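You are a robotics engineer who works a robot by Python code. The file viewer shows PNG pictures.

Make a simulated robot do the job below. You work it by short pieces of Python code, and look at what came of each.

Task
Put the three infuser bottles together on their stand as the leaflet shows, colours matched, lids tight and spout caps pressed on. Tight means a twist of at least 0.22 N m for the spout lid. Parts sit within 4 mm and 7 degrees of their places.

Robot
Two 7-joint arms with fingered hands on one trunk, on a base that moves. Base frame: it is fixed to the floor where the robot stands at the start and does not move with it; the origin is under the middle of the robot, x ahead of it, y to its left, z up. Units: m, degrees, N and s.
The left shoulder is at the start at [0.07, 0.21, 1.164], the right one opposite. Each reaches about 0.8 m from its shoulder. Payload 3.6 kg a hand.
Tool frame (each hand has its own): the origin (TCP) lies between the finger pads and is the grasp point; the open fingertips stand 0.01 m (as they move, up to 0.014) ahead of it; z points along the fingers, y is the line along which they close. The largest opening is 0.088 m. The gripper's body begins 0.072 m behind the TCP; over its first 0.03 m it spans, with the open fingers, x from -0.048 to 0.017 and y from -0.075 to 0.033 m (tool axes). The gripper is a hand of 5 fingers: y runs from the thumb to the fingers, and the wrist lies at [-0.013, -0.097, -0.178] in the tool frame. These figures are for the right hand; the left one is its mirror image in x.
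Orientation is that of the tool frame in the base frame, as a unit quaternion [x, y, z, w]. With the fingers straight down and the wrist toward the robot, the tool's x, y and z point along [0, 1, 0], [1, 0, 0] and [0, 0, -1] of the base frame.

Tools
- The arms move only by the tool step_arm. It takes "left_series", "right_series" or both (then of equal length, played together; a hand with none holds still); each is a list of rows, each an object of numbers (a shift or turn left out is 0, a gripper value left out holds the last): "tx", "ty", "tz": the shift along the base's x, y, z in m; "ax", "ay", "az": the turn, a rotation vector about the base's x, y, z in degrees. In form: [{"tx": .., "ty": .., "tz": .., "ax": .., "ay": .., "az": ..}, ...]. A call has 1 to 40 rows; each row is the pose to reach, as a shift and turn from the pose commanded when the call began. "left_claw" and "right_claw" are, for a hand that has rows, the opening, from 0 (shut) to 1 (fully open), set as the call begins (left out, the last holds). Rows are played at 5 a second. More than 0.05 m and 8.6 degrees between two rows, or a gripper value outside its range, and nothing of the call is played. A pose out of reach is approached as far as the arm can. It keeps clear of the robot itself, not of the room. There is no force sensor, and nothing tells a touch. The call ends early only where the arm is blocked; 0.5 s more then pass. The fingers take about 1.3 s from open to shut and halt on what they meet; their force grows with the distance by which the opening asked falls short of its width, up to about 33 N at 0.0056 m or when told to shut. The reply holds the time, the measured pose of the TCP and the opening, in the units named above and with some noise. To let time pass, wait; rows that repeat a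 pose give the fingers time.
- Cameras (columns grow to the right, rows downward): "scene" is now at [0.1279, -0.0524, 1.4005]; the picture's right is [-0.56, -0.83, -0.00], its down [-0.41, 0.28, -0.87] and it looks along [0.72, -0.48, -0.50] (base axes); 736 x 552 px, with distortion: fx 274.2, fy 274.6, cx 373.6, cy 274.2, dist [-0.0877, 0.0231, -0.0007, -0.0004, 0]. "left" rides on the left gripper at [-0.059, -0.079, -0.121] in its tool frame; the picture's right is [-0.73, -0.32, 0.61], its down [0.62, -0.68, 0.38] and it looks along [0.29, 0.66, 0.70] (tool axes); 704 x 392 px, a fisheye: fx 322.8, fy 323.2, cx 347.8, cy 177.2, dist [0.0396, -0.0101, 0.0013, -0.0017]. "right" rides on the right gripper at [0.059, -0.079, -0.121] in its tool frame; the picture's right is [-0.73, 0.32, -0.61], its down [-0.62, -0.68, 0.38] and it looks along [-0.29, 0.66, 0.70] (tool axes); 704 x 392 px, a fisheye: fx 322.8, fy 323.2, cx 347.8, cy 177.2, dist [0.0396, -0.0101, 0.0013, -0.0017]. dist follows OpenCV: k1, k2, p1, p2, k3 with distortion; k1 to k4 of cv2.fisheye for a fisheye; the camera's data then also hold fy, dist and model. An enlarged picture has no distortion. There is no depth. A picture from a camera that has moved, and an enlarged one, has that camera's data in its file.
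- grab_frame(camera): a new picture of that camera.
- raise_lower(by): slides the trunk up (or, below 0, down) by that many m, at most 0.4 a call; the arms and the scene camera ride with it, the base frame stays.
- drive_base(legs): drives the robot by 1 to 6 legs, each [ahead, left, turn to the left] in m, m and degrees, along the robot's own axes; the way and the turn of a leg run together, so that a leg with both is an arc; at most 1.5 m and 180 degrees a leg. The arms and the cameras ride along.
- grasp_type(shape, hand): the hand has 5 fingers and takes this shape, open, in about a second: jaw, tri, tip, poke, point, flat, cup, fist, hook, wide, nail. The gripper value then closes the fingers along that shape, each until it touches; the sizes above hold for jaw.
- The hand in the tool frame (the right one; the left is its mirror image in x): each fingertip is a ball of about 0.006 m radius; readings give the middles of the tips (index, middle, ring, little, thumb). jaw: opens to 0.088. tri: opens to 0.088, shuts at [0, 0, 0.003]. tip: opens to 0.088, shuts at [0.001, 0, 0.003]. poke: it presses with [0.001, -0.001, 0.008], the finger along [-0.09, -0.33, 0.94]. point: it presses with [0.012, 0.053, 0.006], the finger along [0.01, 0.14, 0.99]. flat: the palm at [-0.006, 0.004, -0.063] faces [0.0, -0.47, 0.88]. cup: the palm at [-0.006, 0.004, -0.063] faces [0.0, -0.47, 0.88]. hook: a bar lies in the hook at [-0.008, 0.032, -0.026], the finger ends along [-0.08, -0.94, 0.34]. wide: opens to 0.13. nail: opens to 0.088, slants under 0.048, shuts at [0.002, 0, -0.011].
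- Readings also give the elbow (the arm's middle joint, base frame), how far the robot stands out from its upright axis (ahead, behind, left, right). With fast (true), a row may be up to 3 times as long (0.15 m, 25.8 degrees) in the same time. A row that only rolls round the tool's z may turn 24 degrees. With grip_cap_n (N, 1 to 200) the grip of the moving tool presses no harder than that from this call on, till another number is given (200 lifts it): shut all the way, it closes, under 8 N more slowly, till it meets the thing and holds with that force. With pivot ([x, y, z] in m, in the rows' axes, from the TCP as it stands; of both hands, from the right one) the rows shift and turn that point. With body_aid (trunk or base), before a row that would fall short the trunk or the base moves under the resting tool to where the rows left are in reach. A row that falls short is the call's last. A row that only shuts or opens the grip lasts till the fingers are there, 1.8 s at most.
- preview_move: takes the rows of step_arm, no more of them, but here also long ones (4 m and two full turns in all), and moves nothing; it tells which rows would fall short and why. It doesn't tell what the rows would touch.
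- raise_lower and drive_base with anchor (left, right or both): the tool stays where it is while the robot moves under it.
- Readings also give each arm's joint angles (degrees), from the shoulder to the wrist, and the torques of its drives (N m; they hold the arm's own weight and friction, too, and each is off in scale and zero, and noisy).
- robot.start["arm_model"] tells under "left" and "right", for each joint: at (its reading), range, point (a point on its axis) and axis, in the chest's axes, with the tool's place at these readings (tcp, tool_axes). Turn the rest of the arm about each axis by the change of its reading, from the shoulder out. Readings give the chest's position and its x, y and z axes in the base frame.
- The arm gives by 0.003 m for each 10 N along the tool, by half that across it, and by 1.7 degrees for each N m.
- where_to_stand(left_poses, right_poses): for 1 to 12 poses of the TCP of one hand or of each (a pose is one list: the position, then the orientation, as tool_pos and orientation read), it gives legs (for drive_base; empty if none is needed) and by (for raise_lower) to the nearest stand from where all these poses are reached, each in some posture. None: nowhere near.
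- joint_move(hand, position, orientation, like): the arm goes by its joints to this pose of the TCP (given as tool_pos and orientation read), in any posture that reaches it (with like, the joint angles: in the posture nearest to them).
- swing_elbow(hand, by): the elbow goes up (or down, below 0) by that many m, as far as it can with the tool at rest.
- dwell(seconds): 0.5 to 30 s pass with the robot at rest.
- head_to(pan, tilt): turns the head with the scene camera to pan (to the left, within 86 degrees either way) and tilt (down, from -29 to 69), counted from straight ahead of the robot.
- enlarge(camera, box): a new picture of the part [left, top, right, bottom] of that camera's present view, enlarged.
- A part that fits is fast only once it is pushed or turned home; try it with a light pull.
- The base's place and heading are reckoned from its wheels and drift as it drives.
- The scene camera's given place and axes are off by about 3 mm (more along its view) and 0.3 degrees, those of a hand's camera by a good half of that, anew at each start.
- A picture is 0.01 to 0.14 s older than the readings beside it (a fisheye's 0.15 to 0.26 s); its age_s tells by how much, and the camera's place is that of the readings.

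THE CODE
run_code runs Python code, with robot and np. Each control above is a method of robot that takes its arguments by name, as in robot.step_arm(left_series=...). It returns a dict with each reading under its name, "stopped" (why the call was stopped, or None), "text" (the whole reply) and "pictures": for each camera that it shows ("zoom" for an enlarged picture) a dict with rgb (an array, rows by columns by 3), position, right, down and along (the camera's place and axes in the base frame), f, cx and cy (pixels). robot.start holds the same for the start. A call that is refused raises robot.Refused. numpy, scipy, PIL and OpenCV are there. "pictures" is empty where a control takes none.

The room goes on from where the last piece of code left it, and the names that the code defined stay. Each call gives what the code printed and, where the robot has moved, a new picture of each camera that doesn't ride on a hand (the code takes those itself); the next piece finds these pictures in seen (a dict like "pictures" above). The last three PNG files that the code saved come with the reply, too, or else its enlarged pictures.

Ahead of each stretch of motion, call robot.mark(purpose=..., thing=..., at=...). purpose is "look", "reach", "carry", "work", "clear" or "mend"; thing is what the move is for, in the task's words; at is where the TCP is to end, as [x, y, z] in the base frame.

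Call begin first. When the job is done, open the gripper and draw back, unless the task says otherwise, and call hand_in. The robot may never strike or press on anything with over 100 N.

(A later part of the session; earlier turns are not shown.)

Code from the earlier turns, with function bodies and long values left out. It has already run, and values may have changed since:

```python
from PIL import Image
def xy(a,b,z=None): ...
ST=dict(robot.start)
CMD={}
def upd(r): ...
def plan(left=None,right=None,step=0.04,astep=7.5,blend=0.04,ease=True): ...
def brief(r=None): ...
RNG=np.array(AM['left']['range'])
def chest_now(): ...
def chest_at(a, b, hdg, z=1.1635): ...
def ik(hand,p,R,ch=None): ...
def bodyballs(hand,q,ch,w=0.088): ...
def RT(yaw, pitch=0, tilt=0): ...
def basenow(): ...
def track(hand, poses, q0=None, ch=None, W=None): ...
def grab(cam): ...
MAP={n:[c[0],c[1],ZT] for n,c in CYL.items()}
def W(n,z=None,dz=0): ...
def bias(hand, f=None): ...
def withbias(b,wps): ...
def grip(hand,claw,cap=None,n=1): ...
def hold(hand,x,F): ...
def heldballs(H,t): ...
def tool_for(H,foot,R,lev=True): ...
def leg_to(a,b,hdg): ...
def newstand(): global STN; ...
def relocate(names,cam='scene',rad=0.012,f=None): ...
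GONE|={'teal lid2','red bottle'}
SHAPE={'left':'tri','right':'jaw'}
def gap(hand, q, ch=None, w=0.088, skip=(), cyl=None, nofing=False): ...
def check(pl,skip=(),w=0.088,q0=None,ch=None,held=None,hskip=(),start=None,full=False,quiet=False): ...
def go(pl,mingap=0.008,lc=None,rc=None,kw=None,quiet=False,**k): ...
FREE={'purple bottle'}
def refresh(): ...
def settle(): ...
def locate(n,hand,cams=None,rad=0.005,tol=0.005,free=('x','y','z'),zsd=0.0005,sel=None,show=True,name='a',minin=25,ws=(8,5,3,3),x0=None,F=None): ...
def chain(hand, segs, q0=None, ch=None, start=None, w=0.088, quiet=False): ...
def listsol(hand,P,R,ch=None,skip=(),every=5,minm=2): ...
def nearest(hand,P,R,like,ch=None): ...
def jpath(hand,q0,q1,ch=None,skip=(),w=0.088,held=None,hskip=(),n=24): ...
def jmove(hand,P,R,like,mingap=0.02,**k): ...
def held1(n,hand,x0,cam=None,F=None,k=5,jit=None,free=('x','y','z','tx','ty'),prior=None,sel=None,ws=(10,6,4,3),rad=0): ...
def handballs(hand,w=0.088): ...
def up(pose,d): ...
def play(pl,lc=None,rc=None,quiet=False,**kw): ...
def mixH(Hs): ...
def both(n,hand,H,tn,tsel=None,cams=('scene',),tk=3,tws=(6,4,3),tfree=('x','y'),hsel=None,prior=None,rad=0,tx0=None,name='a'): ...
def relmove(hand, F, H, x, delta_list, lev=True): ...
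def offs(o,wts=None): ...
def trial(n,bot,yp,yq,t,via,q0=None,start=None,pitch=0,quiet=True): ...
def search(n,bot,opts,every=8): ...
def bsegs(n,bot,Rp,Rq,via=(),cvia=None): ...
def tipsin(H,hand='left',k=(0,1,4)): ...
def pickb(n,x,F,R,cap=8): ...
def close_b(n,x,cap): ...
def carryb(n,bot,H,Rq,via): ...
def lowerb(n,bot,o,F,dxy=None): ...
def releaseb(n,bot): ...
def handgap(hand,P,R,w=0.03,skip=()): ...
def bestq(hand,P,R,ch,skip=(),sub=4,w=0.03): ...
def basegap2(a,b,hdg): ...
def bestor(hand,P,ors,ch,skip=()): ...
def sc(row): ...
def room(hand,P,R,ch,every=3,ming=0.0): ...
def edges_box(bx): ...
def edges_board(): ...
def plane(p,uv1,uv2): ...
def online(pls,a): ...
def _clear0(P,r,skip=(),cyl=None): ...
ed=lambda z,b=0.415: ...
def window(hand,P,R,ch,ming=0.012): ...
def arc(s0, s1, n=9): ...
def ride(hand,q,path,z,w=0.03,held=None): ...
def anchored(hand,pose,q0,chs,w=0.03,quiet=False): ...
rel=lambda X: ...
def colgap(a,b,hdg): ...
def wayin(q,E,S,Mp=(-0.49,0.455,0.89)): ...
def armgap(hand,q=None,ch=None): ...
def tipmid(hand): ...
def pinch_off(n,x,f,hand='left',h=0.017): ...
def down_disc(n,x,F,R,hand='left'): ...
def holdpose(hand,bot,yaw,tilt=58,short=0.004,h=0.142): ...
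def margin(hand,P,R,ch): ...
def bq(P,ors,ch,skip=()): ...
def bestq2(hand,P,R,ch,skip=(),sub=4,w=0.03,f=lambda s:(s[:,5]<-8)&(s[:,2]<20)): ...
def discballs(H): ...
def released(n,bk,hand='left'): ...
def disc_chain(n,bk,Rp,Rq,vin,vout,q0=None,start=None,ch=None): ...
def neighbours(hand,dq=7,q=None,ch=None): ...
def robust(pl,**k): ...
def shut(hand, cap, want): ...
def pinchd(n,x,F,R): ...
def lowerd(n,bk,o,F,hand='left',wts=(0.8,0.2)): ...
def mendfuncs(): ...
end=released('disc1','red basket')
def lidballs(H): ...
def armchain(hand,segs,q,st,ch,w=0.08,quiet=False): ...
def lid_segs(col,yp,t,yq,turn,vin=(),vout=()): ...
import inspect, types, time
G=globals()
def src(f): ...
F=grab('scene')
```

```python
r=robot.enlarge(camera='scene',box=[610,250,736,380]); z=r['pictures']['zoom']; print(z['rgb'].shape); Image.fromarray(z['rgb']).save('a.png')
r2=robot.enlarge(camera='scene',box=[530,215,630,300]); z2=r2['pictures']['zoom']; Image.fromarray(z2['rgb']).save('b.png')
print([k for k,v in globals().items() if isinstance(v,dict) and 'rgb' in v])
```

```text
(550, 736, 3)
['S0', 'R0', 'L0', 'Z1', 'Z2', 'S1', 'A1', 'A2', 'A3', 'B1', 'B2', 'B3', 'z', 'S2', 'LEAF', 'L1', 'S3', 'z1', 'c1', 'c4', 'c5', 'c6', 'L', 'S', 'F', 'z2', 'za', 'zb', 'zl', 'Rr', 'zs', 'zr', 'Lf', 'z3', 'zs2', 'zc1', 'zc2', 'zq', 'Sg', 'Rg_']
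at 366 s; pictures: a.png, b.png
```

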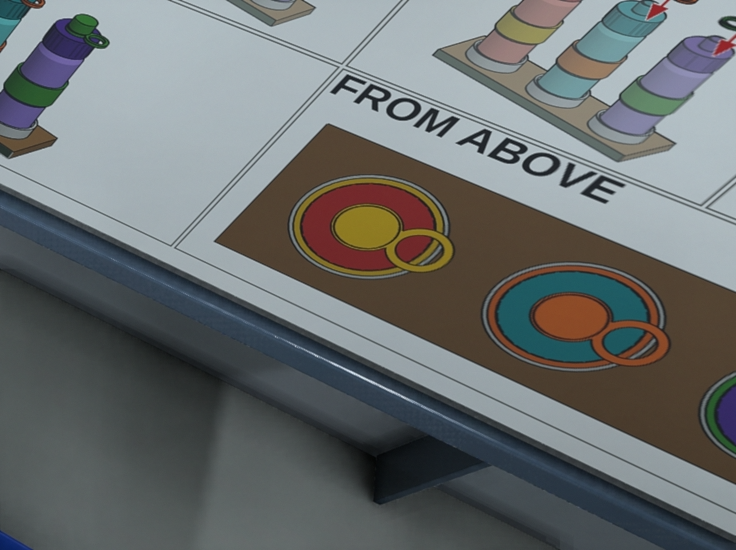

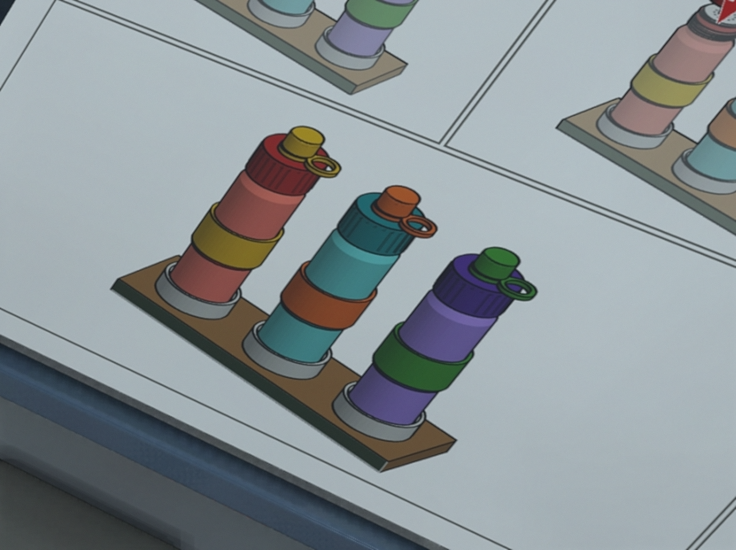

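```python
SHAPE['left']='tri'
def bestfull(hand,P,R,ch,skip=(),w=0.08,sub=3,f=lambda s:(s[:,5]<81)):
    sol,d=ik(hand,P,R,ch)
    if len(sol)==0: return None
    sol=sol[(sol[:,7]>5)&f(sol)]; out=[]
    for s in sol[::sub]:
        g=armgap(hand,s[:7],ch); out.append((min(s[7],g[0]*0.6),s[7],g[0],s[:7]))
    return (max(out,key=lambda o:o[0]),d) if out else None
t0=time.time()
for st_,z_ in (((-0.30,-0.10,10),1.21),((-0.30,-0.10,10),1.25)):
    ch=chest_at(*st_,z_); print(st_,z_,basegap2(*st_),colgap(*st_))
    for n,yaws,tilts in (('teal lid',(15,30,45,60),(0,15,25)),('purple lid',(30,50,70),(0,15)),('red lid',(-30,0,30),(0,15))):
        for t in tilts:
            for y in yaws:
                P=W(n,dz=0.025); R=RT(y,0,t); hg=handgap('left',P,R,0.088,(n,)); b=bestfull('left',P,R,ch)
                print(n,'t',t,'y',y,'hand',hg if not isinstance(hg,tuple) else (round(hg[0]*1000) if hg[0]<1 else hg[0],hg[1:]),None if b is None else ('m%.0f g%.0f'%b[0][1:3],np.round(b[0][3]).astype(int).tolist(),'d%.3f'%b[1]))
print(time.time()-t0)
SHAPE['left']='tip'
```

```text
(-0.3, -0.1, 10) 1.21 0.06762430759986157 0.13871214284201347
teal lid t 0 y 15 hand (9, ('red bottle', np.str_('cam'))) ('m43 g25', [60, 66, -75, 47, 107, -38, -26], 'd0.572')
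teal lid t 0 y 30 hand (17, ('red bottle', np.str_('wrist'))) ('m48 g10', [65, 69, -86, 56, 88, -33, 10], 'd0.556')
teal lid t 0 y 45 hand (0, ('red bottle', np.str_('wrist'))) ('m45 g-10', [75, 69, -102, 60, 71, -34, 44], 'd0.547')
teal lid t 0 y 60 hand (-5, ('red bottle', np.str_('wrist'))) ('m7 g-23', [98, 20, 140, 61, -100, -16, -40], 'd0.545')
teal lid t 15 y 15 hand (34, ('red bottle', np.str_('cam'))) None
teal lid t 15 y 30 hand (25, ('red bottle', np.str_('cam'))) ('m41 g40', [59, 66, -77, 43, 120, -37, -17], 'd0.578')
teal lid t 15 y 45 hand (24, ('red bottle', np.str_('wrist'))) ('m53 g22', [63, 71, -85, 55, 96, -28, 23], 'd0.556')
teal lid t 15 y 60 hand (-3, ('red bottle', np.str_('wrist'))) ('m47 g-2', [59, 72, -79, 63, 65, -34, 62], 'd0.541')
teal lid t 25 y 15 hand (38, ('table', np.str_('fold'))) None
teal lid t 25 y 30 hand (36, ('purple lid', np.str_('fold'))) ('m24 g42', [46, 55, -28, 26, 98, -54, -27], 'd0.596')
teal lid t 25 y 45 hand (29, ('red bottle', np.str_('cam'))) ('m48 g42', [51, 70, -69, 50, 115, -29, 4], 'd0.566')
teal lid t 25 y 60 hand (12, ('red bottle', np.str_('wrist'))) ('m58 g16', [55, 74, -78, 62, 78, -23, 56], 'd0.543')
purple lid t 0 y 30 hand (50, ('table', np.str_('fold'))) ('m41 g67', [56, 74, -79, 43, 115, -34, -24], 'd0.578')
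purple lid t 0 y 50 hand (47, ('yellow sleeve', np.str_('cam'))) ('m46 g74', [49, 75, -67, 53, 77, -35, 25], 'd0.561')
purple lid t 0 y 70 hand (45, ('red bottle', np.str_('wrist'))) ('m38 g47', [64, 74, -88, 56, 63, -43, 61], 'd0.556')
purple lid t 15 y 30 hand (43, ('table', np.str_('fold'))) None
purple lid t 15 y 50 hand (43, ('table', np.str_('fold'))) ('m35 g58', [64, 76, -95, 45, 129, -27, -5], 'd0.575')
purple lid t 15 y 70 hand (43, ('table', np.str_('fold'))) ('m51 g77', [64, 79, -94, 58, -102, 27, -121], 'd0.552')
red lid t 0 y -30 hand (47, ('devices', np.str_('wrist'))) ('m34 g52', [79, 112, -113, 105, 130, -38, -78], 'd0.411')
red lid t 0 y 0 hand (50, ('table', np.str_('fold'))) ('m28 g87', [75, 117, -113, 116, 95, -18, -22], 'd0.365')
red lid t 0 y 30 hand (50, ('table', np.str_('fold'))) ('m18 g128', [100, 125, -128, 126, 40, -39, 43], 'd0.323')
red lid t 15 y -30 hand (31, ('devices', np.str_('wrist'))) ('m28 g37', [-36, 119, -41, 93, 31, 50, 52], 'd0.455')
red lid t 15 y 0 hand (37, ('devices', np.str_('wrist'))) ('m26 g42', [88, 116, -121, 105, 126, -34, -46], 'd0.410')
red lid t 15 y 30 hand (43, ('table', np.str_('fold'))) ('m26 g92', [79, 120, -119, 118, 68, -15, 33], 'd0.358')
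(-0.3, -0.1, 10) 1.25 0.06762430759986157 0.13871214284201347
teal lid t 0 y 15 hand (9, ('red bottle', np.str_('cam'))) ('m31 g21', [65, 61, -95, 38, -51, 31, 141], 'd0.584')
teal lid t 0 y 30 hand (17, ('red bottle', np.str_('wrist'))) ('m46 g8', [68, 64, -101, 49, 101, -25, 4], 'd0.569')
teal lid t 0 y 45 hand (0, ('red bottle', np.str_('wrist'))) ('m47 g-12', [59, 65, -81, 54, 66, -34, 40], 'd0.560')
teal lid t 0 y 60 hand (-5, ('red bottle', np.str_('wrist'))) ('m8 g-23', [89, 57, -139, 55, 75, -28, 75], 'd0.557')
teal lid t 15 y 15 hand (34, ('red bottle', np.str_('cam'))) None
teal lid t 15 y 30 hand (25, ('red bottle', np.str_('cam'))) ('m30 g33', [52, 59, -66, 32, 120, -38, -26], 'd0.591')
teal lid t 15 y 45 hand (24, ('red bottle', np.str_('wrist'))) ('m46 g21', [57, 66, -84, 48, 103, -24, 15], 'd0.570')
teal lid t 15 y 60 hand (-3, ('red bottle', np.str_('wrist'))) ('m52 g-3', [54, 67, -79, 57, 66, -29, 61], 'd0.554')
teal lid t 25 y 15 hand (38, ('table', np.str_('fold'))) None
teal lid t 25 y 30 hand (36, ('purple lid', np.str_('fold'))) None
teal lid t 25 y 45 hand (29, ('red bottle', np.str_('cam'))) ('m39 g39', [43, 63, -58, 41, 115, -30, -4], 'd0.580')
teal lid t 25 y 60 hand (12, ('red bottle', np.str_('wrist'))) ('m53 g14', [40, 67, -61, 55, 77, -23, 49], 'd0.557')
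purple lid t 0 y 30 hand (50, ('table', np.str_('fold'))) ('m31 g78', [31, 54, 0, 33, 63, -49, -32], 'd0.590')
purple lid t 0 y 50 hand (47, ('yellow sleeve', np.str_('cam'))) ('m44 g73', [57, 71, -87, 46, 88, -27, 23], 'd0.573')
purple lid t 0 y 70 hand (45, ('red bottle', np.str_('wrist'))) ('m40 g45', [48, 69, -68, 49, 57, -41, 58], 'd0.568')
purple lid t 15 y 30 hand (43, ('table', np.str_('fold'))) None
purple lid t 15 y 50 hand (43, ('table', np.str_('fold'))) ('m33 g63', [26, 55, 4, 35, 65, -46, -9], 'd0.588')
purple lid t 15 y 70 hand (43, ('table', np.str_('fold'))) ('m49 g77', [38, 73, -62, 51, 73, -27, 53], 'd0.566')
red lid t 0 y -30 hand (47, ('devices', np.str_('wrist'))) ('m43 g52', [47, 104, -98, 100, -21, 28, 77], 'd0.428')
red lid t 0 y 0 hand (50, ('table', np.str_('fold'))) ('m32 g87', [38, 107, -95, 112, 64, 3, 16], 'd0.384')
red lid t 0 y 30 hand (50, ('table', np.str_('fold'))) ('m23 g128', [65, 109, -116, 121, 7, -27, 91], 'd0.344')
red lid t 15 y -30 hand (31, ('devices', np.str_('wrist'))) ('m24 g37', [-42, 111, -32, 88, 24, 46, 55], 'd0.471')
red lid t 15 y 0 hand (37, ('devices', np.str_('wrist'))) ('m32 g42', [-16, 108, -56, 100, -132, -29, -129], 'd0.428')
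red lid t 15 y 30 hand (43, ('table', np.str_('fold'))) ('m31 g92', [41, 108, -100, 113, 124, 11, -13], 'd0.378')
6.200063705444336
at 366 s; pictures: none, as the robot has not moved
```

```python
SHAPE['left']='tri'
def lidrun(col,yp,t,yq,turn,q,st,ch,vin=(),vout=(),quiet=True,first=False):
    sg=lid_segs(col,yp,t,yq,turn,vin,vout)
    if first: st=sg[0][1][-2]; sg[0]=('reach',[sg[0][1][-1]],sg[0][2],None)
    return armchain('left',sg,q,st,ch,w=0.08,quiet=quiet)
t0=time.time()
ch=chest_at(-0.30,-0.10,10,1.25)
for t,yp in ((25,45),(20,42),(15,38)):
  G0=up((W('teal lid',dz=0.025),RT(yp,0,t)),0.05)
  for like in ([43,63,-58,41,115,-30,-4],[65,70,-90,45,140,-25,-20]):
    q=nearest('left',*G0,like,ch)
    for yq in (30,10,-10):
        vout=[(xy(0.36,0.31,1.13),RT(yp,0,t)),(xy(0.25,0.28,1.16),RT((yp+yq)/2,0,t))]
        qq,st,w_=lidrun('teal',yp,t,yq,60,q,None,ch,vout=vout,first=True)
        print(t,yp,np.round(q).astype(int).tolist(),'yq',yq,{k:round(float(v),3) for k,v in w_.items()},np.round(qq).astype(int).tolist())
print(time.time()-t0)
SHAPE['left']='tip'
```

```text
25 45 [44, 70, -57, 52, 106, -32, 8] yq 30 {'gap': 0.004, 'margin': 6.165, 'miss': 0.0, 'arm': 38.0} [71, 92, -65, 99, 130, -75, -27]
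25 45 [44, 70, -57, 52, 106, -32, 8] yq 10 {'gap': 0.004, 'margin': 0.0, 'miss': 0.007, 'arm': 38.0} [144, 79, -147, 91, 142, -81, -49]
25 45 [44, 70, -57, 52, 106, -32, 8] yq -10 {'gap': 0.004, 'margin': 0.0, 'miss': 0.039, 'arm': 38.0} [139, 72, -147, 91, 144, -81, -64]
25 45 [67, 72, -95, 52, 129, -25, 1] yq 30 {'gap': 0.004, 'margin': 5.356, 'miss': 0.0, 'arm': 39.0} [105, 92, -99, 99, 129, -76, -27]
25 45 [67, 72, -95, 52, 129, -25, 1] yq 10 {'gap': 0.004, 'margin': 0.0, 'miss': 0.014, 'arm': 39.0} [133, 83, -133, 93, 138, -81, -46]
25 45 [67, 72, -95, 52, 129, -25, 1] yq -10 {'gap': 0.004, 'margin': 0.0, 'miss': 0.04, 'arm': 39.0} [138, 72, -145, 91, 144, -81, -64]
20 42 [47, 69, -58, 52, 100, -34, 9] yq 30 {'gap': 0.006, 'margin': 8.831, 'miss': 0.0, 'arm': 32.0} [70, 93, -64, 103, 127, -72, -27]
20 42 [47, 69, -58, 52, 100, -34, 9] yq 10 {'gap': 0.006, 'margin': 0.036, 'miss': 0.003, 'arm': 32.0} [142, 83, -140, 94, 136, -81, -47]
20 42 [47, 69, -58, 52, 100, -34, 9] yq -10 {'gap': 0.006, 'margin': 0.0, 'miss': 0.031, 'arm': 32.0} [139, 75, -144, 93, 141, -81, -65]
20 42 [65, 71, -89, 52, 117, -28, 4] yq 30 {'gap': 0.006, 'margin': 7.533, 'miss': 0.0, 'arm': 33.0} [97, 93, -90, 103, 125, -73, -26]
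20 42 [65, 71, -89, 52, 117, -28, 4] yq 10 {'gap': 0.006, 'margin': 0.676, 'miss': 0.003, 'arm': 33.0} [146, 82, -145, 94, 137, -80, -48]
20 42 [65, 71, -89, 52, 117, -28, 4] yq -10 {'gap': 0.006, 'margin': 0.0, 'miss': 0.033, 'arm': 33.0} [137, 76, -141, 93, 140, -81, -64]
15 38 [49, 69, -59, 52, 96, -36, 6] yq 30 {'gap': 0.008, 'margin': 10.581, 'miss': 0.0, 'arm': 28.0} [70, 95, -63, 106, 123, -69, -27]
15 38 [49, 69, -59, 52, 96, -36, 6] yq 10 {'gap': 0.008, 'margin': 0.031, 'miss': 0.0, 'arm': 28.0} [136, 87, -130, 98, 130, -81, -46]
15 38 [49, 69, -59, 52, 96, -36, 6] yq -10 {'gap': 0.008, 'margin': 0.0, 'miss': 0.02, 'arm': 28.0} [143, 76, -147, 94, 140, -81, -67]
15 38 [67, 70, -90, 52, 112, -30, 3] yq 30 {'gap': 0.008, 'margin': 9.502, 'miss': 0.0, 'arm': 28.0} [97, 94, -88, 106, 121, -71, -25]
15 38 [67, 70, -90, 52, 112, -30, 3] yq 10 {'gap': 0.008, 'margin': 0.471, 'miss': 0.0, 'arm': 28.0} [143, 86, -138, 98, 131, -80, -46]
15 38 [67, 70, -90, 52, 112, -30, 3] yq -10 {'gap': 0.008, 'margin': 0.0, 'miss': 0.02, 'arm': 28.0} [143, 76, -147, 94, 140, -81, -67]
15.096800088882446
at 366 s; pictures: none, as the robot has not moved
```

```python
for t,yp,yq,turn in ((20,42,70,70),(20,42,90,90),(12,33,80,80)):
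    G0=up((W('teal lid',dz=0.025),RT(yp,0,t)),0.05); q=nearest('left',*G0,[47, 69, -58, 52, 100, -34, 9],ch)
    vout=[(xy(0.385,0.333,1.10),RT(yp,0,t)),(xy(0.27,0.30,1.16),RT((yp+yq)/2,0,t))]
    print(t,yp,yq); qq,st,w_=lidrun('teal',yp,t,yq,turn,q,None,ch,vout=vout,first=True,quiet=False)
for bot in ('teal bottle','purple bottle','red bottle'):
  for t in (0,15):
    s=''
    for y in range(-60,121,20):
        b=bestfull('left',W(bot,dz=0.209),RT(y,0,t),ch,f=lambda s:(s[:,2]<0)&(s[:,4]>-60))
        s+=' %d:'%y+('--' if b is None else 'm%.0f/g%.0f'%b[0][1:3])
    print(bot,t,s)
```

```text
20 42 70
  reach    left rows 2 gap -2 mm teal lid spout/fold row 1 | margin 40 j4 row 1 | miss 0.0000 | end q [44, 62, -56, 42, 105, -32, -2] elbow [0.2  0.01 1.14]
           arm 32 red bottle
  carry    left rows 15 gap 3 mm teal lid spout/fold row 0 | margin 0 j6 row 14 | miss 0.0001 | end q [39, 101, -35, 142, 58, -81, 116] elbow [ 0.22 -0.13  1.3 ] | held gap 20 disc2 knob row 13
           arm 35 red bottle
  down     left rows 2 gap 13 mm disc2 knob/fold row 1 | margin 2 j6 row 0 | miss 0.0000 | end q [35, 100, -42, 142, 48, -76, 121] elbow [ 0.22 -0.13  1.29]
           arm 141 disc3 knob
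  turn     left rows 11 gap 13 mm disc2 knob/fold row 1 | margin 2 j4 row 0 | miss 0.0000 | end q [38, 108, -51, 118, 120, -36, -3] elbow [ 0.21 -0.15  1.32]
           arm 139 disc1 knob
  up       left rows 2 gap 27 mm disc2 knob/fold row 0 | margin 26 j4 row 0 | miss 0.0000 | end q [41, 110, -45, 118, 123, -44, 0] elbow [ 0.2  -0.16  1.33]
           arm 152 disc1 knob
20 42 90
  reach    left rows 2 gap -2 mm teal lid spout/fold row 1 | margin 40 j4 row 1 | miss 0.0000 | end q [44, 62, -56, 42, 105, -32, -2] elbow [0.2  0.01 1.14]
           arm 32 red bottle
  carry    left rows 15 gap 3 mm teal lid spout/fold row 0 | margin 0 j6 row 14 | miss 0.0001 | end q [-5, 119, 2, 140, 66, -81, 147] elbow [ 0.19 -0.08  1.39] | held gap 20 disc2 knob row 13
           arm 35 red bottle
  down     left rows 2 gap 13 mm disc2 knob/fold row 1 | margin 0 j6 row 0 | miss 0.0000 | end q [-15, 117, 2, 141, 57, -80, 154] elbow [ 0.2  -0.05  1.38]
           arm 122 disc3 knob
  turn     left rows 14 gap 13 mm disc2 knob/fold row 4 | margin 2 j4 row 2 | miss 0.0001 | end q [-10, 138, -35, 118, 36, 25, 96] elbow [ 0.15 -0.05  1.46]
           arm 124 disc3 knob
  up       left rows 2 gap 27 mm disc2 knob/fold row 0 | margin 0 j2 row 1 | miss 0.0000 | end q [-6, 147, -36, 118, 36, 33, 102] elbow [ 0.11 -0.05  1.49]
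           arm 152 disc1 knob
12 33 80
  reach    left rows 2 gap -6 mm teal lid spout/fold row 1 | margin 38 j4 row 1 | miss 0.0000 | end q [46, 61, -55, 40, 100, -36, -10] elbow [0.2  0.02 1.14]
           arm 25 red bottle neck
  carry    left rows 15 gap 3 mm teal lid spout/fold row 0 | margin 0 j6 row 11 | miss 0.0688 | end q [148, 78, -147, 127, 65, -81, 117] elbow [ 0.22 -0.06  1.31] | held gap 20 disc2 knob row 13
           arm 28 red basket
  down     left rows 2 gap -4 mm disc2/fold row 1 | margin 0 j3 row 0 | miss 0.0641 | end q [140, 83, -147, 131, 55, -81, 121] elbow [ 0.23 -0.07  1.28]
           arm 115 disc3 knob
  turn     left rows 13 gap -4 mm disc2/fold row 1 | margin 0 j3 row 0 | miss 0.0500 | end q [24, 114, -40, 123, 112, -29, 4] elbow [ 0.2  -0.14  1.36]
           arm 114 disc3 knob
  up       left rows 2 gap 28 mm disc2 knob/fold row 0 | margin 21 j4 row 0 | miss 0.0000 | end q [28, 116, -36, 122, 118, -37, 3] elbow [ 0.19 -0.16  1.37]
           arm 160 disc2 knob
teal bottle 0  -60:m27/g129 -40:m30/g139 -20:m22/g148 0:m15/g148 20:m9/g148 40:m7/g148 60:m8/g135 80:m5/g127 100:-- 120:--
teal bottle 15  -60:m16/g115 -40:m27/g118 -20:m32/g130 0:m23/g147 20:m14/g148 40:m8/g148 60:-- 80:-- 100:-- 120:--
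purple bottle 0  -60:m19/g130 -40:m11/g140 -20:-- 0:-- 20:-- 40:-- 60:-- 80:-- 100:-- 120:--
purple bottle 15  -60:m16/g116 -40:m21/g119 -20:m12/g130 0:-- 20:-- 40:-- 60:-- 80:-- 100:-- 120:--
red bottle 0  -60:m14/g148 -40:m28/g148 -20:m35/g148 0:m37/g148 20:m30/g148 40:m26/g148 60:m24/g137 80:m18/g128 100:m13/g125 120:m7/g129
red bottle 15  -60:-- -40:m11/g148 -20:m28/g149 0:m31/g148 20:m37/g149 40:m29/g148 60:m23/g148 80:m21/g132 100:m17/g119 120:m11/g115
at 366 s; pictures: none, as the robot has not moved
```

```python
SHAPE['left']='tri'
qR=np.array(ST['right_joint angles'])
rows=[]
for h in (5,10,15,20,25,30,35,40):
    for b in np.arange(-0.24,-0.07,0.02):
        A=[a for a in np.arange(-0.40,-0.15,0.005) if basegap2(a,b,h)>=0.025 and colgap(a,b,h)>=0.025]
        if not A: continue
        a=max(A); t=np.radians(h); S=np.array([a,b])+0.07*np.array([np.sin(t),np.cos(t)])+0.21*np.array([np.cos(t),-np.sin(t)])
        D=[np.linalg.norm(np.array(MAP[n][:2])-S) for n in ('teal lid','purple lid','red lid','purple bottle','teal bottle','red bottle')]
        if max(D[:2])<0.67 and D[3]>0.33: print(h,'a %.3f b %.2f'%(a,b),'S',np.round(S,3),np.round(D,3),'right',ride('right',qR,[(a,b,h)],1.23,0.088)[:2])
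```

```text
5 a -0.255 b -0.22 S [-0.04  -0.169] [0.661 0.654 0.376 0.4   0.435 0.494] right (0.10016385736145537, 'board')
5 a -0.255 b -0.20 S [-0.04  -0.149] [0.646 0.642 0.362 0.38  0.417 0.478] right (0.10468201732748275, 'board')
5 a -0.255 b -0.18 S [-0.04  -0.129] [0.631 0.629 0.349 0.36  0.399 0.463] right (0.10704227366258245, 'board')
5 a -0.255 b -0.16 S [-0.04  -0.109] [0.617 0.618 0.337 0.341 0.381 0.448] right (0.101309426203896, 'board')
10 a -0.270 b -0.20 S [-0.051 -0.168] [0.668 0.662 0.383 0.401 0.439 0.5  ] right (0.10350549511814383, 'board')
10 a -0.265 b -0.18 S [-0.046 -0.148] [0.649 0.646 0.366 0.38  0.419 0.481] right (0.09969180186795948, 'board')
10 a -0.270 b -0.16 S [-0.051 -0.128] [0.638 0.638 0.358 0.362 0.403 0.469] right (0.09938343637882198, 'board')
10 a -0.265 b -0.14 S [-0.046 -0.108] [0.62  0.622 0.342 0.341 0.384 0.451] right (0.10118158447707347, 'signs1')
15 a -0.280 b -0.16 S [-0.059 -0.147] [0.658 0.656 0.376 0.382 0.424 0.489] right (0.09146817445168412, 'signs1')
15 a -0.280 b -0.14 S [-0.059 -0.127] [0.643 0.644 0.363 0.363 0.407 0.474] right (0.07280048283168113, 'signs1')
15 a -0.275 b -0.12 S [-0.054 -0.107] [0.625 0.629 0.348 0.342 0.387 0.456] right (0.054976580494363485, 'signs1')
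20 a -0.290 b -0.14 S [-0.069 -0.146] [0.664 0.663 0.383 0.384 0.428 0.495] right (0.04972087594829086, 'signs1')
20 a -0.290 b -0.12 S [-0.069 -0.126] [0.649 0.652 0.371 0.365 0.411 0.48 ] right (0.034742626395101596, 'signs1')
20 a -0.285 b -0.10 S [-0.064 -0.106] [0.632 0.636 0.355 0.344 0.391 0.462] right (0.01905149360410497, 'signs2')
25 a -0.295 b -0.12 S [-0.075 -0.145] [0.668 0.668 0.387 0.385 0.431 0.499] right (0.01601780250879809, 'signs2')
25 a -0.300 b -0.10 S [-0.08  -0.125] [0.657 0.661 0.38  0.367 0.416 0.487] right (-0.003982197491202091, 'signs2')
25 a -0.295 b -0.08 S [-0.075 -0.105] [0.64  0.645 0.364 0.347 0.397 0.47 ] right (-0.023898171908703796, 'signs2')
30 a -0.305 b -0.08 S [-0.088 -0.124] [0.662 0.667 0.386 0.369 0.42  0.492] right (-0.03839732537005483, 'signs2')
at 366 s; pictures: none, as the robot has not moved
```

```python
def lid_segs(col,yp,t,yq,turn,vin=(),vout=(),hg=0.028,tq=None):
    n=col+' lid'; bot=col+' bottle'; Rp=RT(yp,0,t); G=(W(n,dz=hg),Rp); Hs=dict(c=Rp.inv().apply([0,0,-hg]),ax=Rp.inv().apply([0,0,1.])); disc={'red':'disc1','teal':'disc2','purple':'disc3'}[col]
    top=(W(bot,dz=0.197+0.030+hg),RT(yq,0,t)); seat=W(bot,dz=0.184+hg); sk=(bot,col+' basket',disc)
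    return [('reach',list(vin)+[up(G,0.05),G],(n,),None),('carry',[up(G,0.06)]+list(vout)+[up(top,0.008),top],(n,),lidballs(Hs)),('down',[(seat,top[1])],sk+(n,),None),('turn',[(seat,RT(yq-k,0,t)) for k in np.linspace(turn/4,turn,4)],sk+(n,),None),('up',[(seat+[0,0,0.06],RT(yq-turn,0,t))],sk+(n,),None)]
for st_,z_ in (((-0.255,-0.17,5),1.21),((-0.255,-0.17,5),1.25),((-0.255,-0.18,5),1.23)):
    ch=chest_at(*st_,z_); print('=====',st_,z_)
    t,yp,yq,turn=18,38,25,55
    G0=up((W('teal lid',dz=0.028),RT(yp,0,t)),0.05); q=nearest('left',*G0,[47, 69, -58, 52, 100, -34, 9],ch)
    vout=[(xy(0.385,0.333,1.08),RT(yp,0,t)),(xy(0.33,0.32,1.15),RT(yp,0,t)),(xy(0.22,0.27,1.15),RT((yp+yq)/2,0,t))]
    qq,st,w_=lidrun('teal',yp,t,yq,turn,q,None,ch,vout=vout,first=True,quiet=False)
```

```text
===== (-0.255, -0.17, 5) 1.21
  reach    left rows 2 gap 10 mm teal lid/fold row 1 | margin 43 j6 row 0 | miss 0.0000 | end q [48, 67, -58, 51, 92, -35, 14] elbow [ 0.24 -0.03  1.12]
           arm 42 red bottle
  carry    left rows 14 gap 13 mm teal lid spout/fold row 0 | margin 9 j6 row 7 | miss 0.0001 | end q [70, 98, -56, 128, 81, -65, 61] elbow [ 0.27 -0.16  1.23] | held gap 18 disc2 knob row 12
           arm 45 red bottle
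  down     left rows 2 gap 22 mm disc2/fold row 1 | margin 15 j4 row 1 | miss 0.0000 | end q [66, 99, -61, 129, 74, -57, 64] elbow [ 0.27 -0.16  1.23]
           arm 150 disc2 knob
  turn     left rows 9 gap 22 mm disc2/fold row 0 | margin 14 j6 row 8 | miss 0.0001 | end q [69, 89, -62, 104, 120, -67, -19] elbow [ 0.27 -0.11  1.21]
           arm 120 disc1 knob
  up       left rows 2 gap 36 mm disc2 knob/fold row 0 | margin 4 j6 row 1 | miss 0.0000 | end q [75, 87, -57, 101, 119, -77, -13] elbow [ 0.27 -0.1   1.21]
           arm 139 disc1 knob
===== (-0.255, -0.17, 5) 1.25
  reach    left rows 2 gap 10 mm teal lid/fold row 1 | margin 41 j4 row 1 | miss 0.0000 | end q [46, 61, -57, 43, 97, -32, 6] elbow [ 0.23 -0.01  1.14]
           arm 40 red bottle
  carry    left rows 14 gap 13 mm teal lid spout/fold row 0 | margin 15 j4 row 13 | miss 0.0001 | end q [65, 99, -59, 129, 75, -57, 63] elbow [ 0.27 -0.16  1.27] | held gap 18 disc2 knob row 12
           arm 44 red bottle
  down     left rows 2 gap 22 mm disc2/fold row 1 | margin 14 j4 row 1 | miss 0.0000 | end q [61, 99, -65, 130, 67, -50, 67] elbow [ 0.27 -0.16  1.27]
           arm 150 disc2 knob
  turn     left rows 9 gap 22 mm disc2/fold row 0 | margin 15 j4 row 0 | miss 0.0001 | end q [64, 90, -65, 104, 120, -61, -23] elbow [ 0.27 -0.12  1.25]
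           arm 120 disc1 knob
  up       left rows 2 gap 36 mm disc2 knob/fold row 0 | margin 11 j6 row 1 | miss 0.0000 | end q [70, 89, -59, 103, 120, -70, -17] elbow [ 0.27 -0.11  1.25]
           arm 139 disc1 knob
===== (-0.255, -0.18, 5) 1.23
  reach    left rows 2 gap 10 mm teal lid/fold row 1 | margin 42 j4 row 1 | miss 0.0000 | end q [48, 61, -56, 44, 93, -35, 9] elbow [ 0.23 -0.02  1.13]
           arm 40 red bottle
  carry    left rows 14 gap 13 mm teal lid spout/fold row 0 | margin 12 j6 row 7 | miss 0.0001 | end q [67, 96, -57, 127, 77, -62, 62] elbow [ 0.27 -0.16  1.25] | held gap 18 disc2 knob row 12
           arm 44 red bottle
  down     left rows 2 gap 22 mm disc2/fold row 1 | margin 16 j4 row 1 | miss 0.0000 | end q [63, 97, -62, 128, 70, -55, 65] elbow [ 0.27 -0.16  1.25]
           arm 150 disc2 knob
  turn     left rows 9 gap 22 mm disc2/fold row 0 | margin 16 j6 row 8 | miss 0.0001 | end q [65, 87, -62, 102, 119, -65, -20] elbow [ 0.27 -0.12  1.23]
           arm 120 disc1 knob
  up       left rows 2 gap 36 mm disc2 knob/fold row 0 | margin 7 j6 row 1 | miss 0.0000 | end q [72, 86, -57, 101, 118, -74, -14] elbow [ 0.27 -0.11  1.23]
           arm 139 disc1 knob
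at 366 s; pictures: none, as the robot has not moved
```

```python
def seqlids(ch,P,quiet=False,like=[47, 69, -58, 52, 100, -34, 9]):
    sv={k:list(v) for k,v in MAP.items()}
    try:
        t,yp,yq,turn=P['teal']; G0=up((W('teal lid',dz=0.028),RT(yp,0,t)),0.05); q=nearest('left',*G0,like,ch)
        vout=[(xy(0.385,0.333,1.08),RT(yp,0,t)),(xy(0.33,0.32,1.15),RT(yp,0,t)),(xy(0.22,0.27,1.15),RT((yp+yq)/2,0,t))]
        q,st,w1=lidrun('teal',yp,t,yq,turn,q,None,ch,vout=vout,first=True,quiet=quiet); MAP['teal lid']=[*MAP['teal bottle'][:2],1.0515]; refresh(); y0=yq-turn; t0=t
        t,yp,yq,turn=P['purple']
        vin=[(xy(0.26,0.17,1.15),RT(y0+0.35*(yp-y0),0,t0*0.6+t*0.4)),(xy(0.42,0.20,1.08),RT(y0+0.8*(yp-y0),0,t))]
        vout=[(xy(0.43,0.20,1.06),RT(yp-0.15*(yp-yq),0,t)),(xy(0.30,0.14,1.15),RT(yp-0.4*(yp-yq),0,t)),(xy(0.12,0.15,1.15),RT(yp-0.8*(yp-yq),0,t))]
        q,st,w2=lidrun('purple',yp,t,yq,turn,q,st,ch,vin=vin,vout=vout,quiet=quiet); MAP['purple lid']=[*MAP['purple bottle'][:2],1.0515]; refresh(); y0=yq-turn; t0=t
        t,yp,yq,turn=P['red']
        vin=[(xy(0.10,0.12,1.14),RT(y0+0.4*(yp-y0),0,t)),(xy(0.21,0.085,1.05),RT(y0+0.9*(yp-y0),0,t))]
        vout=[(xy(0.235,0.10,1.11),RT(yp-0.5*(yp-yq),0,t))]
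        q,st,w3=lidrun('red',yp,t,yq,turn,q,st,ch,vin=vin,vout=vout,quiet=quiet)
    finally:
        MAP.clear(); MAP.update(sv); refresh()
    return w1,w2,w3,q,st
ch=chest_at(-0.255,-0.17,5,1.286)
o=seqlids(ch,dict(teal=(18,38,25,55),purple=(5,50,5,50),red=(0,10,35,60)))
```

```text
reach    left rows 2 gap 10 mm teal lid/fold row 1 | margin 29 j4 row 1 | miss 0.0000 | end q [46, 55, -57, 31, 105, -30, -6] elbow [0.21 0.01 1.16]
           arm 37 red bottle neck
  carry    left rows 14 gap 13 mm teal lid spout/fold row 0 | margin 14 j4 row 13 | miss 0.0001 | end q [63, 99, -65, 130, 68, -52, 66] elbow [ 0.27 -0.16  1.31] | held gap 18 disc2 knob row 12
           arm 41 red basket
  down     left rows 2 gap 22 mm disc2/fold row 1 | margin 14 j4 row 0 | miss 0.0000 | end q [59, 98, -71, 129, 59, -46, 71] elbow [ 0.27 -0.16  1.3 ]
           arm 150 disc2 knob
  turn     left rows 9 gap 22 mm disc2/fold row 0 | margin 15 j4 row 0 | miss 0.0001 | end q [62, 89, -69, 104, 120, -56, -26] elbow [ 0.27 -0.11  1.28]
           arm 120 disc1 knob
  up       left rows 2 gap 36 mm disc2 knob/fold row 0 | margin 16 j6 row 1 | miss 0.0000 | end q [67, 89, -64, 104, 120, -65, -20] elbow [ 0.27 -0.12  1.29]
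           arm 139 disc1 knob
  reach    left rows 16 gap 4 mm purple lid spout/fold row 15 | margin 17 j6 row 0 | miss 0.0001 | end q [46, 67, -73, 42, 85, -25, 28] elbow [ 0.24 -0.04  1.19]
           arm 75 scanner
  carry    left rows 18 gap 12 mm purple lid spout/fold row 0 | margin 0 j4 row 14 | miss 0.0003 | end q [58, 79, -52, 139, 61, -75, 62] elbow [ 0.26 -0.07  1.26] | held gap 17 disc3 knob row 16
           arm 77 scanner
  down     left rows 2 gap 22 mm disc3 knob/fold row 1 | margin 4 j4 row 0 | miss 0.0000 | end q [52, 79, -56, 139, 52, -70, 64] elbow [ 0.26 -0.07  1.25]
           arm 149 disc3 knob
  turn     left rows 9 gap 22 mm disc3 knob/fold row 0 | margin 5 j4 row 0 | miss 0.0001 | end q [53, 80, -56, 123, 95, -56, -11] elbow [ 0.27 -0.08  1.25]
           arm 113 teal lid spout
  up       left rows 2 gap 39 mm disc3 knob/fold row 0 | margin 16 j6 row 1 | miss 0.0000 | end q [60, 80, -51, 123, 101, -65, -8] elbow [ 0.27 -0.07  1.26]
           arm 131 teal lid spout
  reach    left rows 13 gap 3 mm red lid spout/fold row 12 | margin 1 j4 row 3 | miss 0.0001 | end q [91, 106, -140, 115, 14, -20, 69] elbow [ 0.26 -0.21  1.26]
           arm 103 devices
  carry    left rows 11 gap 11 mm red lid spout/fold row 0 | margin 8 j4 row 5 | miss 0.0001 | end q [67, 96, -66, 117, 62, -68, 58] elbow [ 0.27 -0.15  1.3 ] | held gap 8 disc1 knob row 8
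           arm 108 devices
  down     left rows 2 gap 22 mm disc1 knob/fold row 1 | margin 15 j6 row 0 | miss 0.0000 | end q [64, 96, -71, 117, 57, -62, 62] elbow [ 0.27 -0.15  1.3 ]
           arm 138 teal lid spout
  turn     left rows 10 gap 21 mm disc1 knob/fold row 8 | margin 21 j6 row 0 | miss 0.0001 | end q [66, 95, -73, 97, 112, -51, -36] elbow [ 0.27 -0.15  1.29]
           arm 139 teal lid spout
  up       left rows 2 gap 39 mm disc1 knob/fold row 0 | margin 20 j6 row 1 | miss 0.0000 | end q [70, 96, -66, 97, 111, -61, -32] elbow [ 0.27 -0.15  1.3 ]
           arm 167 disc1 knob
at 366 s; pictures: none, as the robot has not moved
```

```python
SHAPE['left']='tip'
print(CMD['left'][0],end[0])
robot.mark(purpose='clear',thing='strainer disc on the red bottle',at=[float(v) for v in up(CMD['left'],0.05)[0]])
go(plan(left=[up(CMD['left'],0.05)]),mingap=0.0,skip=('disc1','red basket'),w=0.032)
SL=(-0.255,-0.17,5.0); path=arc(basenow(),SL,12)
SHAPE['left']='tri'
print('here',gap('left',np.array(ST['left_joint angles']),w=0.088))
z_=chest_now()[0][2]
for hd in('left','right'): print(hd,ride(hd,np.array(ST[hd+'_joint angles']),path,z_,0.088))
print(min(basegap2(*s) for s in path),min(colgap(*s) for s in path),leg_to(*SL),z_)
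SHAPE['left']='tip'
```

```text
[ 0.9406 -0.4716  1.0873] [ 0.9406 -0.4716  1.0873]
left rows 2 gap 29 mm red bottle neck/thumb row 0 | margin 15 j6 row 1 | miss 0.0000 | end q [129, 106, -113, 91, 80, -66, 20] elbow [ 0.12 -0.14  1.24]
t 367.2 stopped=None
 left p [ 0.9409 -0.4693  1.1348] err(mm) [ 0.3  2.3 -2.5] aerr [ 0.1  0.2 -0.1] w 0.0321 q [128, 106, -113, 90, 81, -66, 19] elb [ 0.63 -0.25  1.24]
 right p [ 0.1087 -1.1004  1.2816] err(mm) [1.5 0.9 0.4] aerr [-0.1  0.1  0. ] w 0.0875 q [48, 115, -27, 119, 106, -67, 17] elb [-0.18 -0.85  1.39]
NOTE ["left joints allow a turn about the tool's z of: [60.0, -40.0]"]
here (0.05169695958725973, 'disc1', np.str_('finger'))
left (0.053477045171104645, 'disc1', 'finger', 0)
right (0.07611029244188215, 'rack3', 'finger', 0)
0.027062102652393144 0.15945839508163917 [-0.03949373486936537, 0.13933039913637213, -0.34999999999999964] 1.2867
at 367 s; pictures: scene
```

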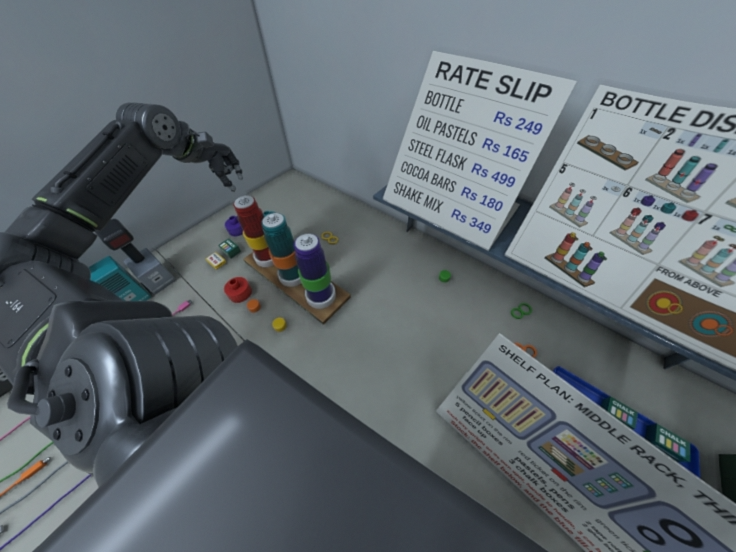

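```python
SL=(-0.26,-0.17,5.0)
robot.mark(purpose='reach',thing='teal spout lid',at=[float(v) for v in W('teal lid',dz=0.028)])
r=upd(robot.grasp_type(shape='tri',hand='left')); SHAPE['left']='tri'; print(r['stopped'],ST['left_fingertips'])
r=upd(robot.drive_base(legs=[leg_to(*SL)])); print(r['stopped'],basenow())
settle(); newstand(); f=relocate(['ringP','ringT','ringR','green cap','orange cap','yellow cap','yellow loop','red lid','purple lid'])
brief(); Image.fromarray(f['rgb']).resize((1472,1104)).save('a.png')
```

```text
None [[-0.0068, 0.0504, 0.0016], [0.0074, 0.0467, 0.0036], [0.0205, -0.0063, -0.0465], [0.0309, -0.0072, -0.0525], [0.0003, -0.049, 0.0012]]
None (np.float64(-0.2639), np.float64(-0.1692), np.float64(5.25))
{'ringP': [-0.2, 0.1], 'ringT': [-0.1, 0.2], 'ringR': [-0.1, -0.0], 'green cap': [0.0, -0.2], 'orange cap': [0.1, -0.0], 'yellow cap': [-0.0, 0.0], 'yellow loop': [0.2, -0.1], 'red lid': [0.1, 0.0], 'purple lid': [0.0, 0.0]} (np.float64(-0.2629), np.float64(-0.1701), np.float64(5.2))
t 370.9 stopped=None
 left p [ 1.0236 -0.3567  1.1343] err(mm) [0. 0. 0.] aerr [0. 0. 0.] w 0.0820 q [128, 106, -113, 90, 81, -66, 19] elb [ 0.71 -0.13  1.24]
 right p [ 0.1896 -0.9852  1.2816] err(mm) [0. 0. 0.] aerr [0. 0. 0.] w 0.0875 q [49, 115, -27, 119, 106, -67, 17] elb [-0.1  -0.73  1.39]
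at 379 s; pictures: scene, a.png
```

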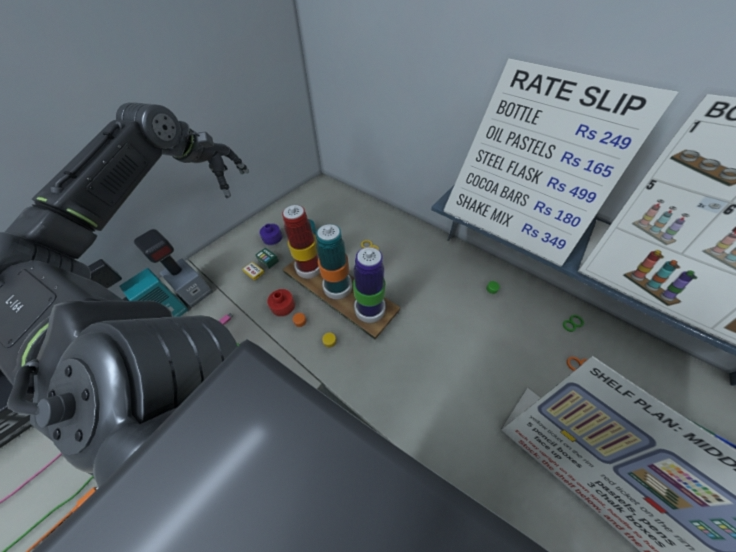

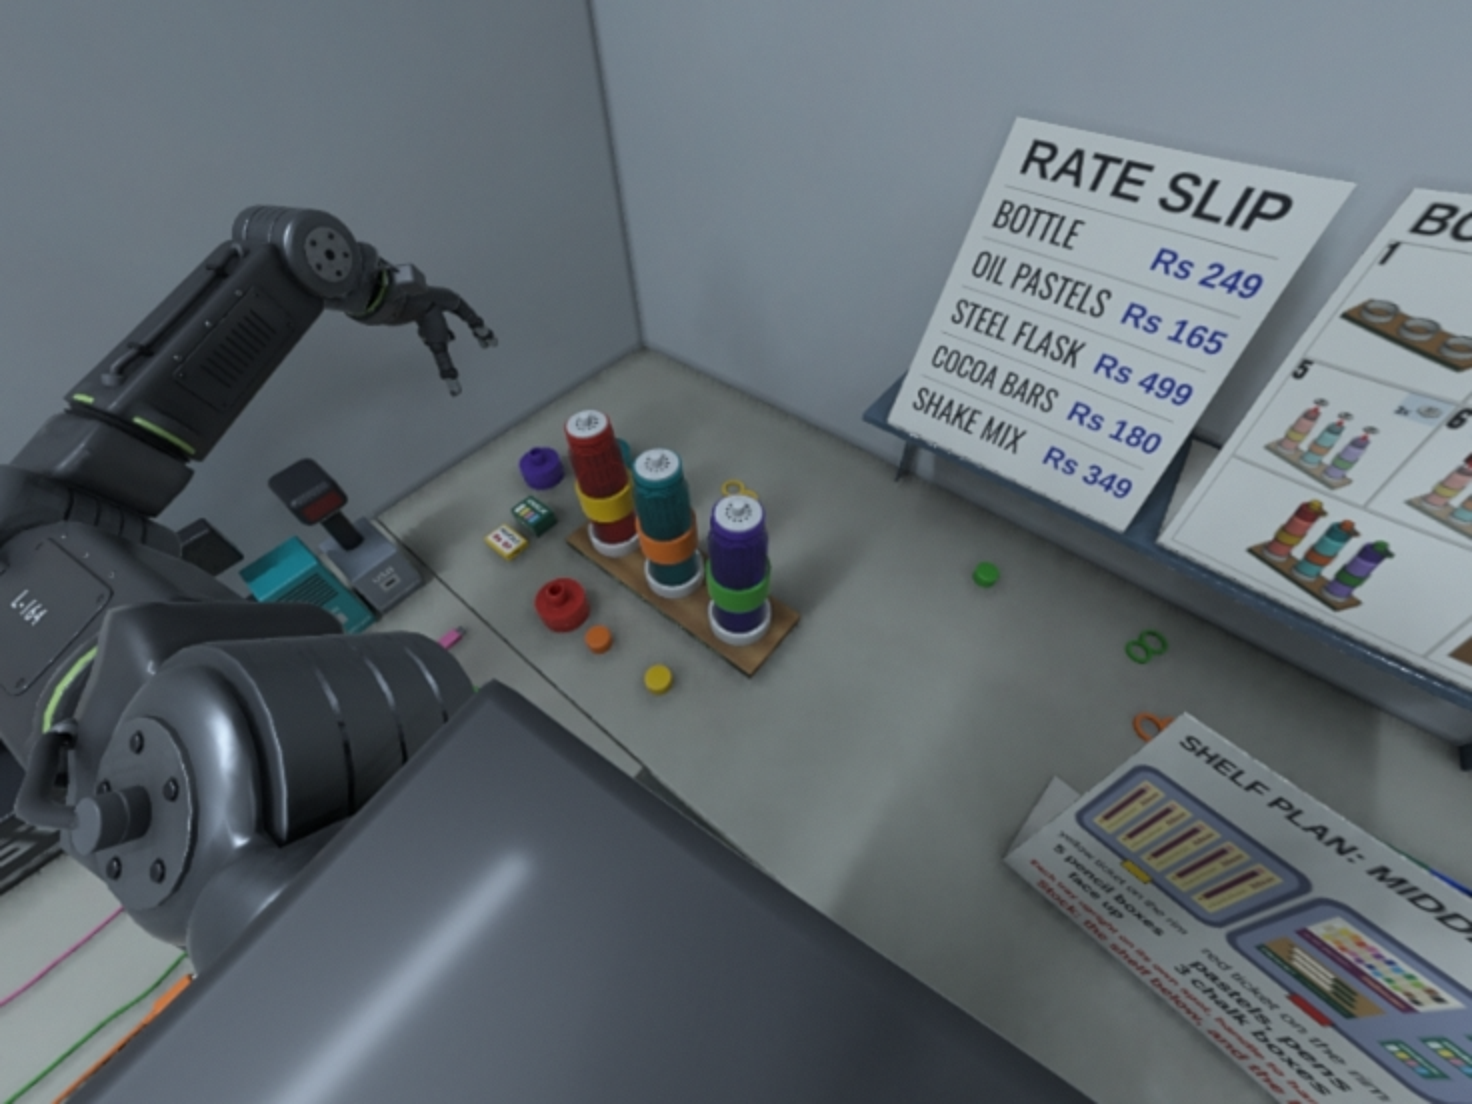

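```python
n='teal lid'; Rp=RT(38,0,18); G=(W(n,dz=0.028),Rp); G0=up(G,0.05)
listsol('left',*G0,every=6)
q0=np.array(ST['left_joint angles'])
for like in ([47,62,-58,42,100,-34,9],[65,65,-90,42,125,-28,0]):
    q=nearest('left',*G0,like); print(np.round(q)); jpath('left',q0,q)
    chain('left',[('down',[G],(n,),None)],q0={'left':q},start=G0)
# by rows instead
check(plan(left=[(xy(0.40,0.28,1.06),RT(38,0,18)),G0,G]),skip=(n,))
```

```text
d 0.577
   [33, 46, 4, 43, 53, -52, -1] m29 elbow [ 0.19 -0.    1.12] gap 36
   [34, 52, -14, 43, 66, -46, 3] m35 elbow [ 0.21 -0.01  1.14] gap 44
   [39, 58, -34, 43, 81, -40, 6] m41 elbow [ 0.22 -0.02  1.16] gap 48
   [48, 62, -59, 43, 98, -33, 6] m41 elbow [ 0.23 -0.01  1.19] gap 51
   [62, 64, -88, 43, 118, -26, 2] m41 elbow [ 0.23 -0.01  1.21] gap 53
   [76, 63, -118, 43, 145, -21, -9] m19 elbow [0.23 0.01 1.23] gap 54
   [84, 31, 138, 43, -72, -44, -61] m9 elbow [0.15 0.11 1.24] gap 31
   [79, 26, 124, 43, -58, -50, -57] m23 elbow [0.14 0.12 1.22] gap 22
   [72, 23, 110, 43, -44, -55, -52] m26 elbow [0.13 0.12 1.2 ] gap 12
   [66, 22, 95, 43, -31, -59, -46] m22 elbow [0.12 0.11 1.17] gap 3
   [59, 22, 81, 43, -18, -62, -39] m19 elbow [0.12 0.1  1.15] gap -4
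   [52, 24, 67, 43, -5, -63, -31] m18 elbow [0.13 0.08 1.13] gap -4
   [45, 27, 53, 43, 9, -63, -23] m18 elbow [0.14 0.06 1.12] gap 3
   [40, 32, 39, 43, 22, -61, -16] m20 elbow [0.15 0.04 1.11] gap 13
   [36, 37, 24, 43, 35, -58, -9] m23 elbow [0.17 0.02 1.11] gap 23
   [34, 43, 9, 43, 48, -54, -3] m27 elbow [0.18 0.   1.12] gap 32
   [85, 59, -140, 43, -7, 19, 155] m7 elbow [0.23 0.02 1.25] gap 53
   [83, 29, 133, 43, 113, 46, 120] m14 elbow [0.15 0.11 1.23] gap 28
   [77, 25, 119, 43, 127, 52, 124] m28 elbow [0.13 0.12 1.21] gap 18
   [70, 23, 105, 43, 140, 57, 130] m24 elbow [0.12 0.12 1.19] gap 9
   [63, 22, 91, 43, 153, 60, 137] m11 elbow [0.12 0.11 1.16] gap 0
   [39, 32, 37, 43, -156, 61, 165] m7 elbow [0.15 0.04 1.11] gap 15
[ 48.  62. -59.  43.  98. -33.   6.]
joint path gap 31 red basket/cam at 1.00; tool a 0.39..0.43 b 0.17..0.34 z 0.93..1.15
  down     left rows 2 gap 10 mm teal lid/fold row 1 | margin 24 j4 row 1 | miss 0.0000 | end q [47, 52, -54, 26, 105, -32, -11] elbow [0.2  0.02 1.16]
[ 64.  64. -93.  43. 122. -25.   1.]
joint path gap 31 red basket/cam at 1.00; tool a 0.39..0.41 b 0.17..0.33 z 0.93..1.13
  down     left rows 2 gap 10 mm teal lid/fold row 1 | margin 24 j4 row 1 | miss 0.0000 | end q [55, 54, -83, 26, 133, -27, -17] elbow [0.2  0.03 1.17]
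left rows 10 gap 10 mm teal lid/fold row 9 | margin 9 j5 row 9 | miss 0.0001 | end q [61, 54, -104, 26, 155, -25, -23] elbow [0.2  0.03 1.18]
at 379 s; pictures: none, as the robot has not moved
```

```python
Rp=RT(41,0,18); G=(W(n,dz=0.028),Rp); G0=up(G,0.05)
q=nearest('left',*G0,[48,62,-59,43,98,-33,6]); chain('left',[('down',[G],(n,),None)],q0={'left':q},start=G0); print(handgap('left',*G,0.088,(n,)))
robot.mark(purpose='reach',thing='teal spout lid',at=[float(v) for v in G[0]])
jmove('left',*G0,q); settle()
x,F,ps=locate(n,'left',rad=0.006)
```

```text
down     left rows 2 gap 10 mm teal lid/fold row 1 | margin 29 j4 row 1 | miss 0.0000 | end q [46, 54, -57, 31, 101, -29, -1] elbow [0.2  0.01 1.16]
(0.026607023815611856, 'red bottle', np.str_('cam'))
joint path gap 32 red basket/cam at 1.00; tool a 0.39..0.43 b 0.17..0.34 z 0.93..1.15
t 381.8 stopped=None
 left p [ 1.1101 -0.4883  0.9284] err(mm) [ 0.2 -0.7  0.1] aerr [-0.1  0.  -0.1] w 0.0820 q [48, 64, -62, 47, 94, -31, 15] elb [ 0.78 -0.29  1.19]
 right p [ 0.1896 -0.9856  1.2816] err(mm) [ 0.  -0.4  0. ] aerr [0. 0. 0.] w 0.0875 q [49, 116, -27, 119, 107, -66, 17] elb [-0.1  -0.73  1.38]
teal lid at [0.3922 0.3316 0.8503] off map (mm) [ 0.6  2.6 -0. ] in tool axes [25.5  0.7 72.9] in 31/58 med 0.82
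at 384 s; pictures: scene, a.png
```

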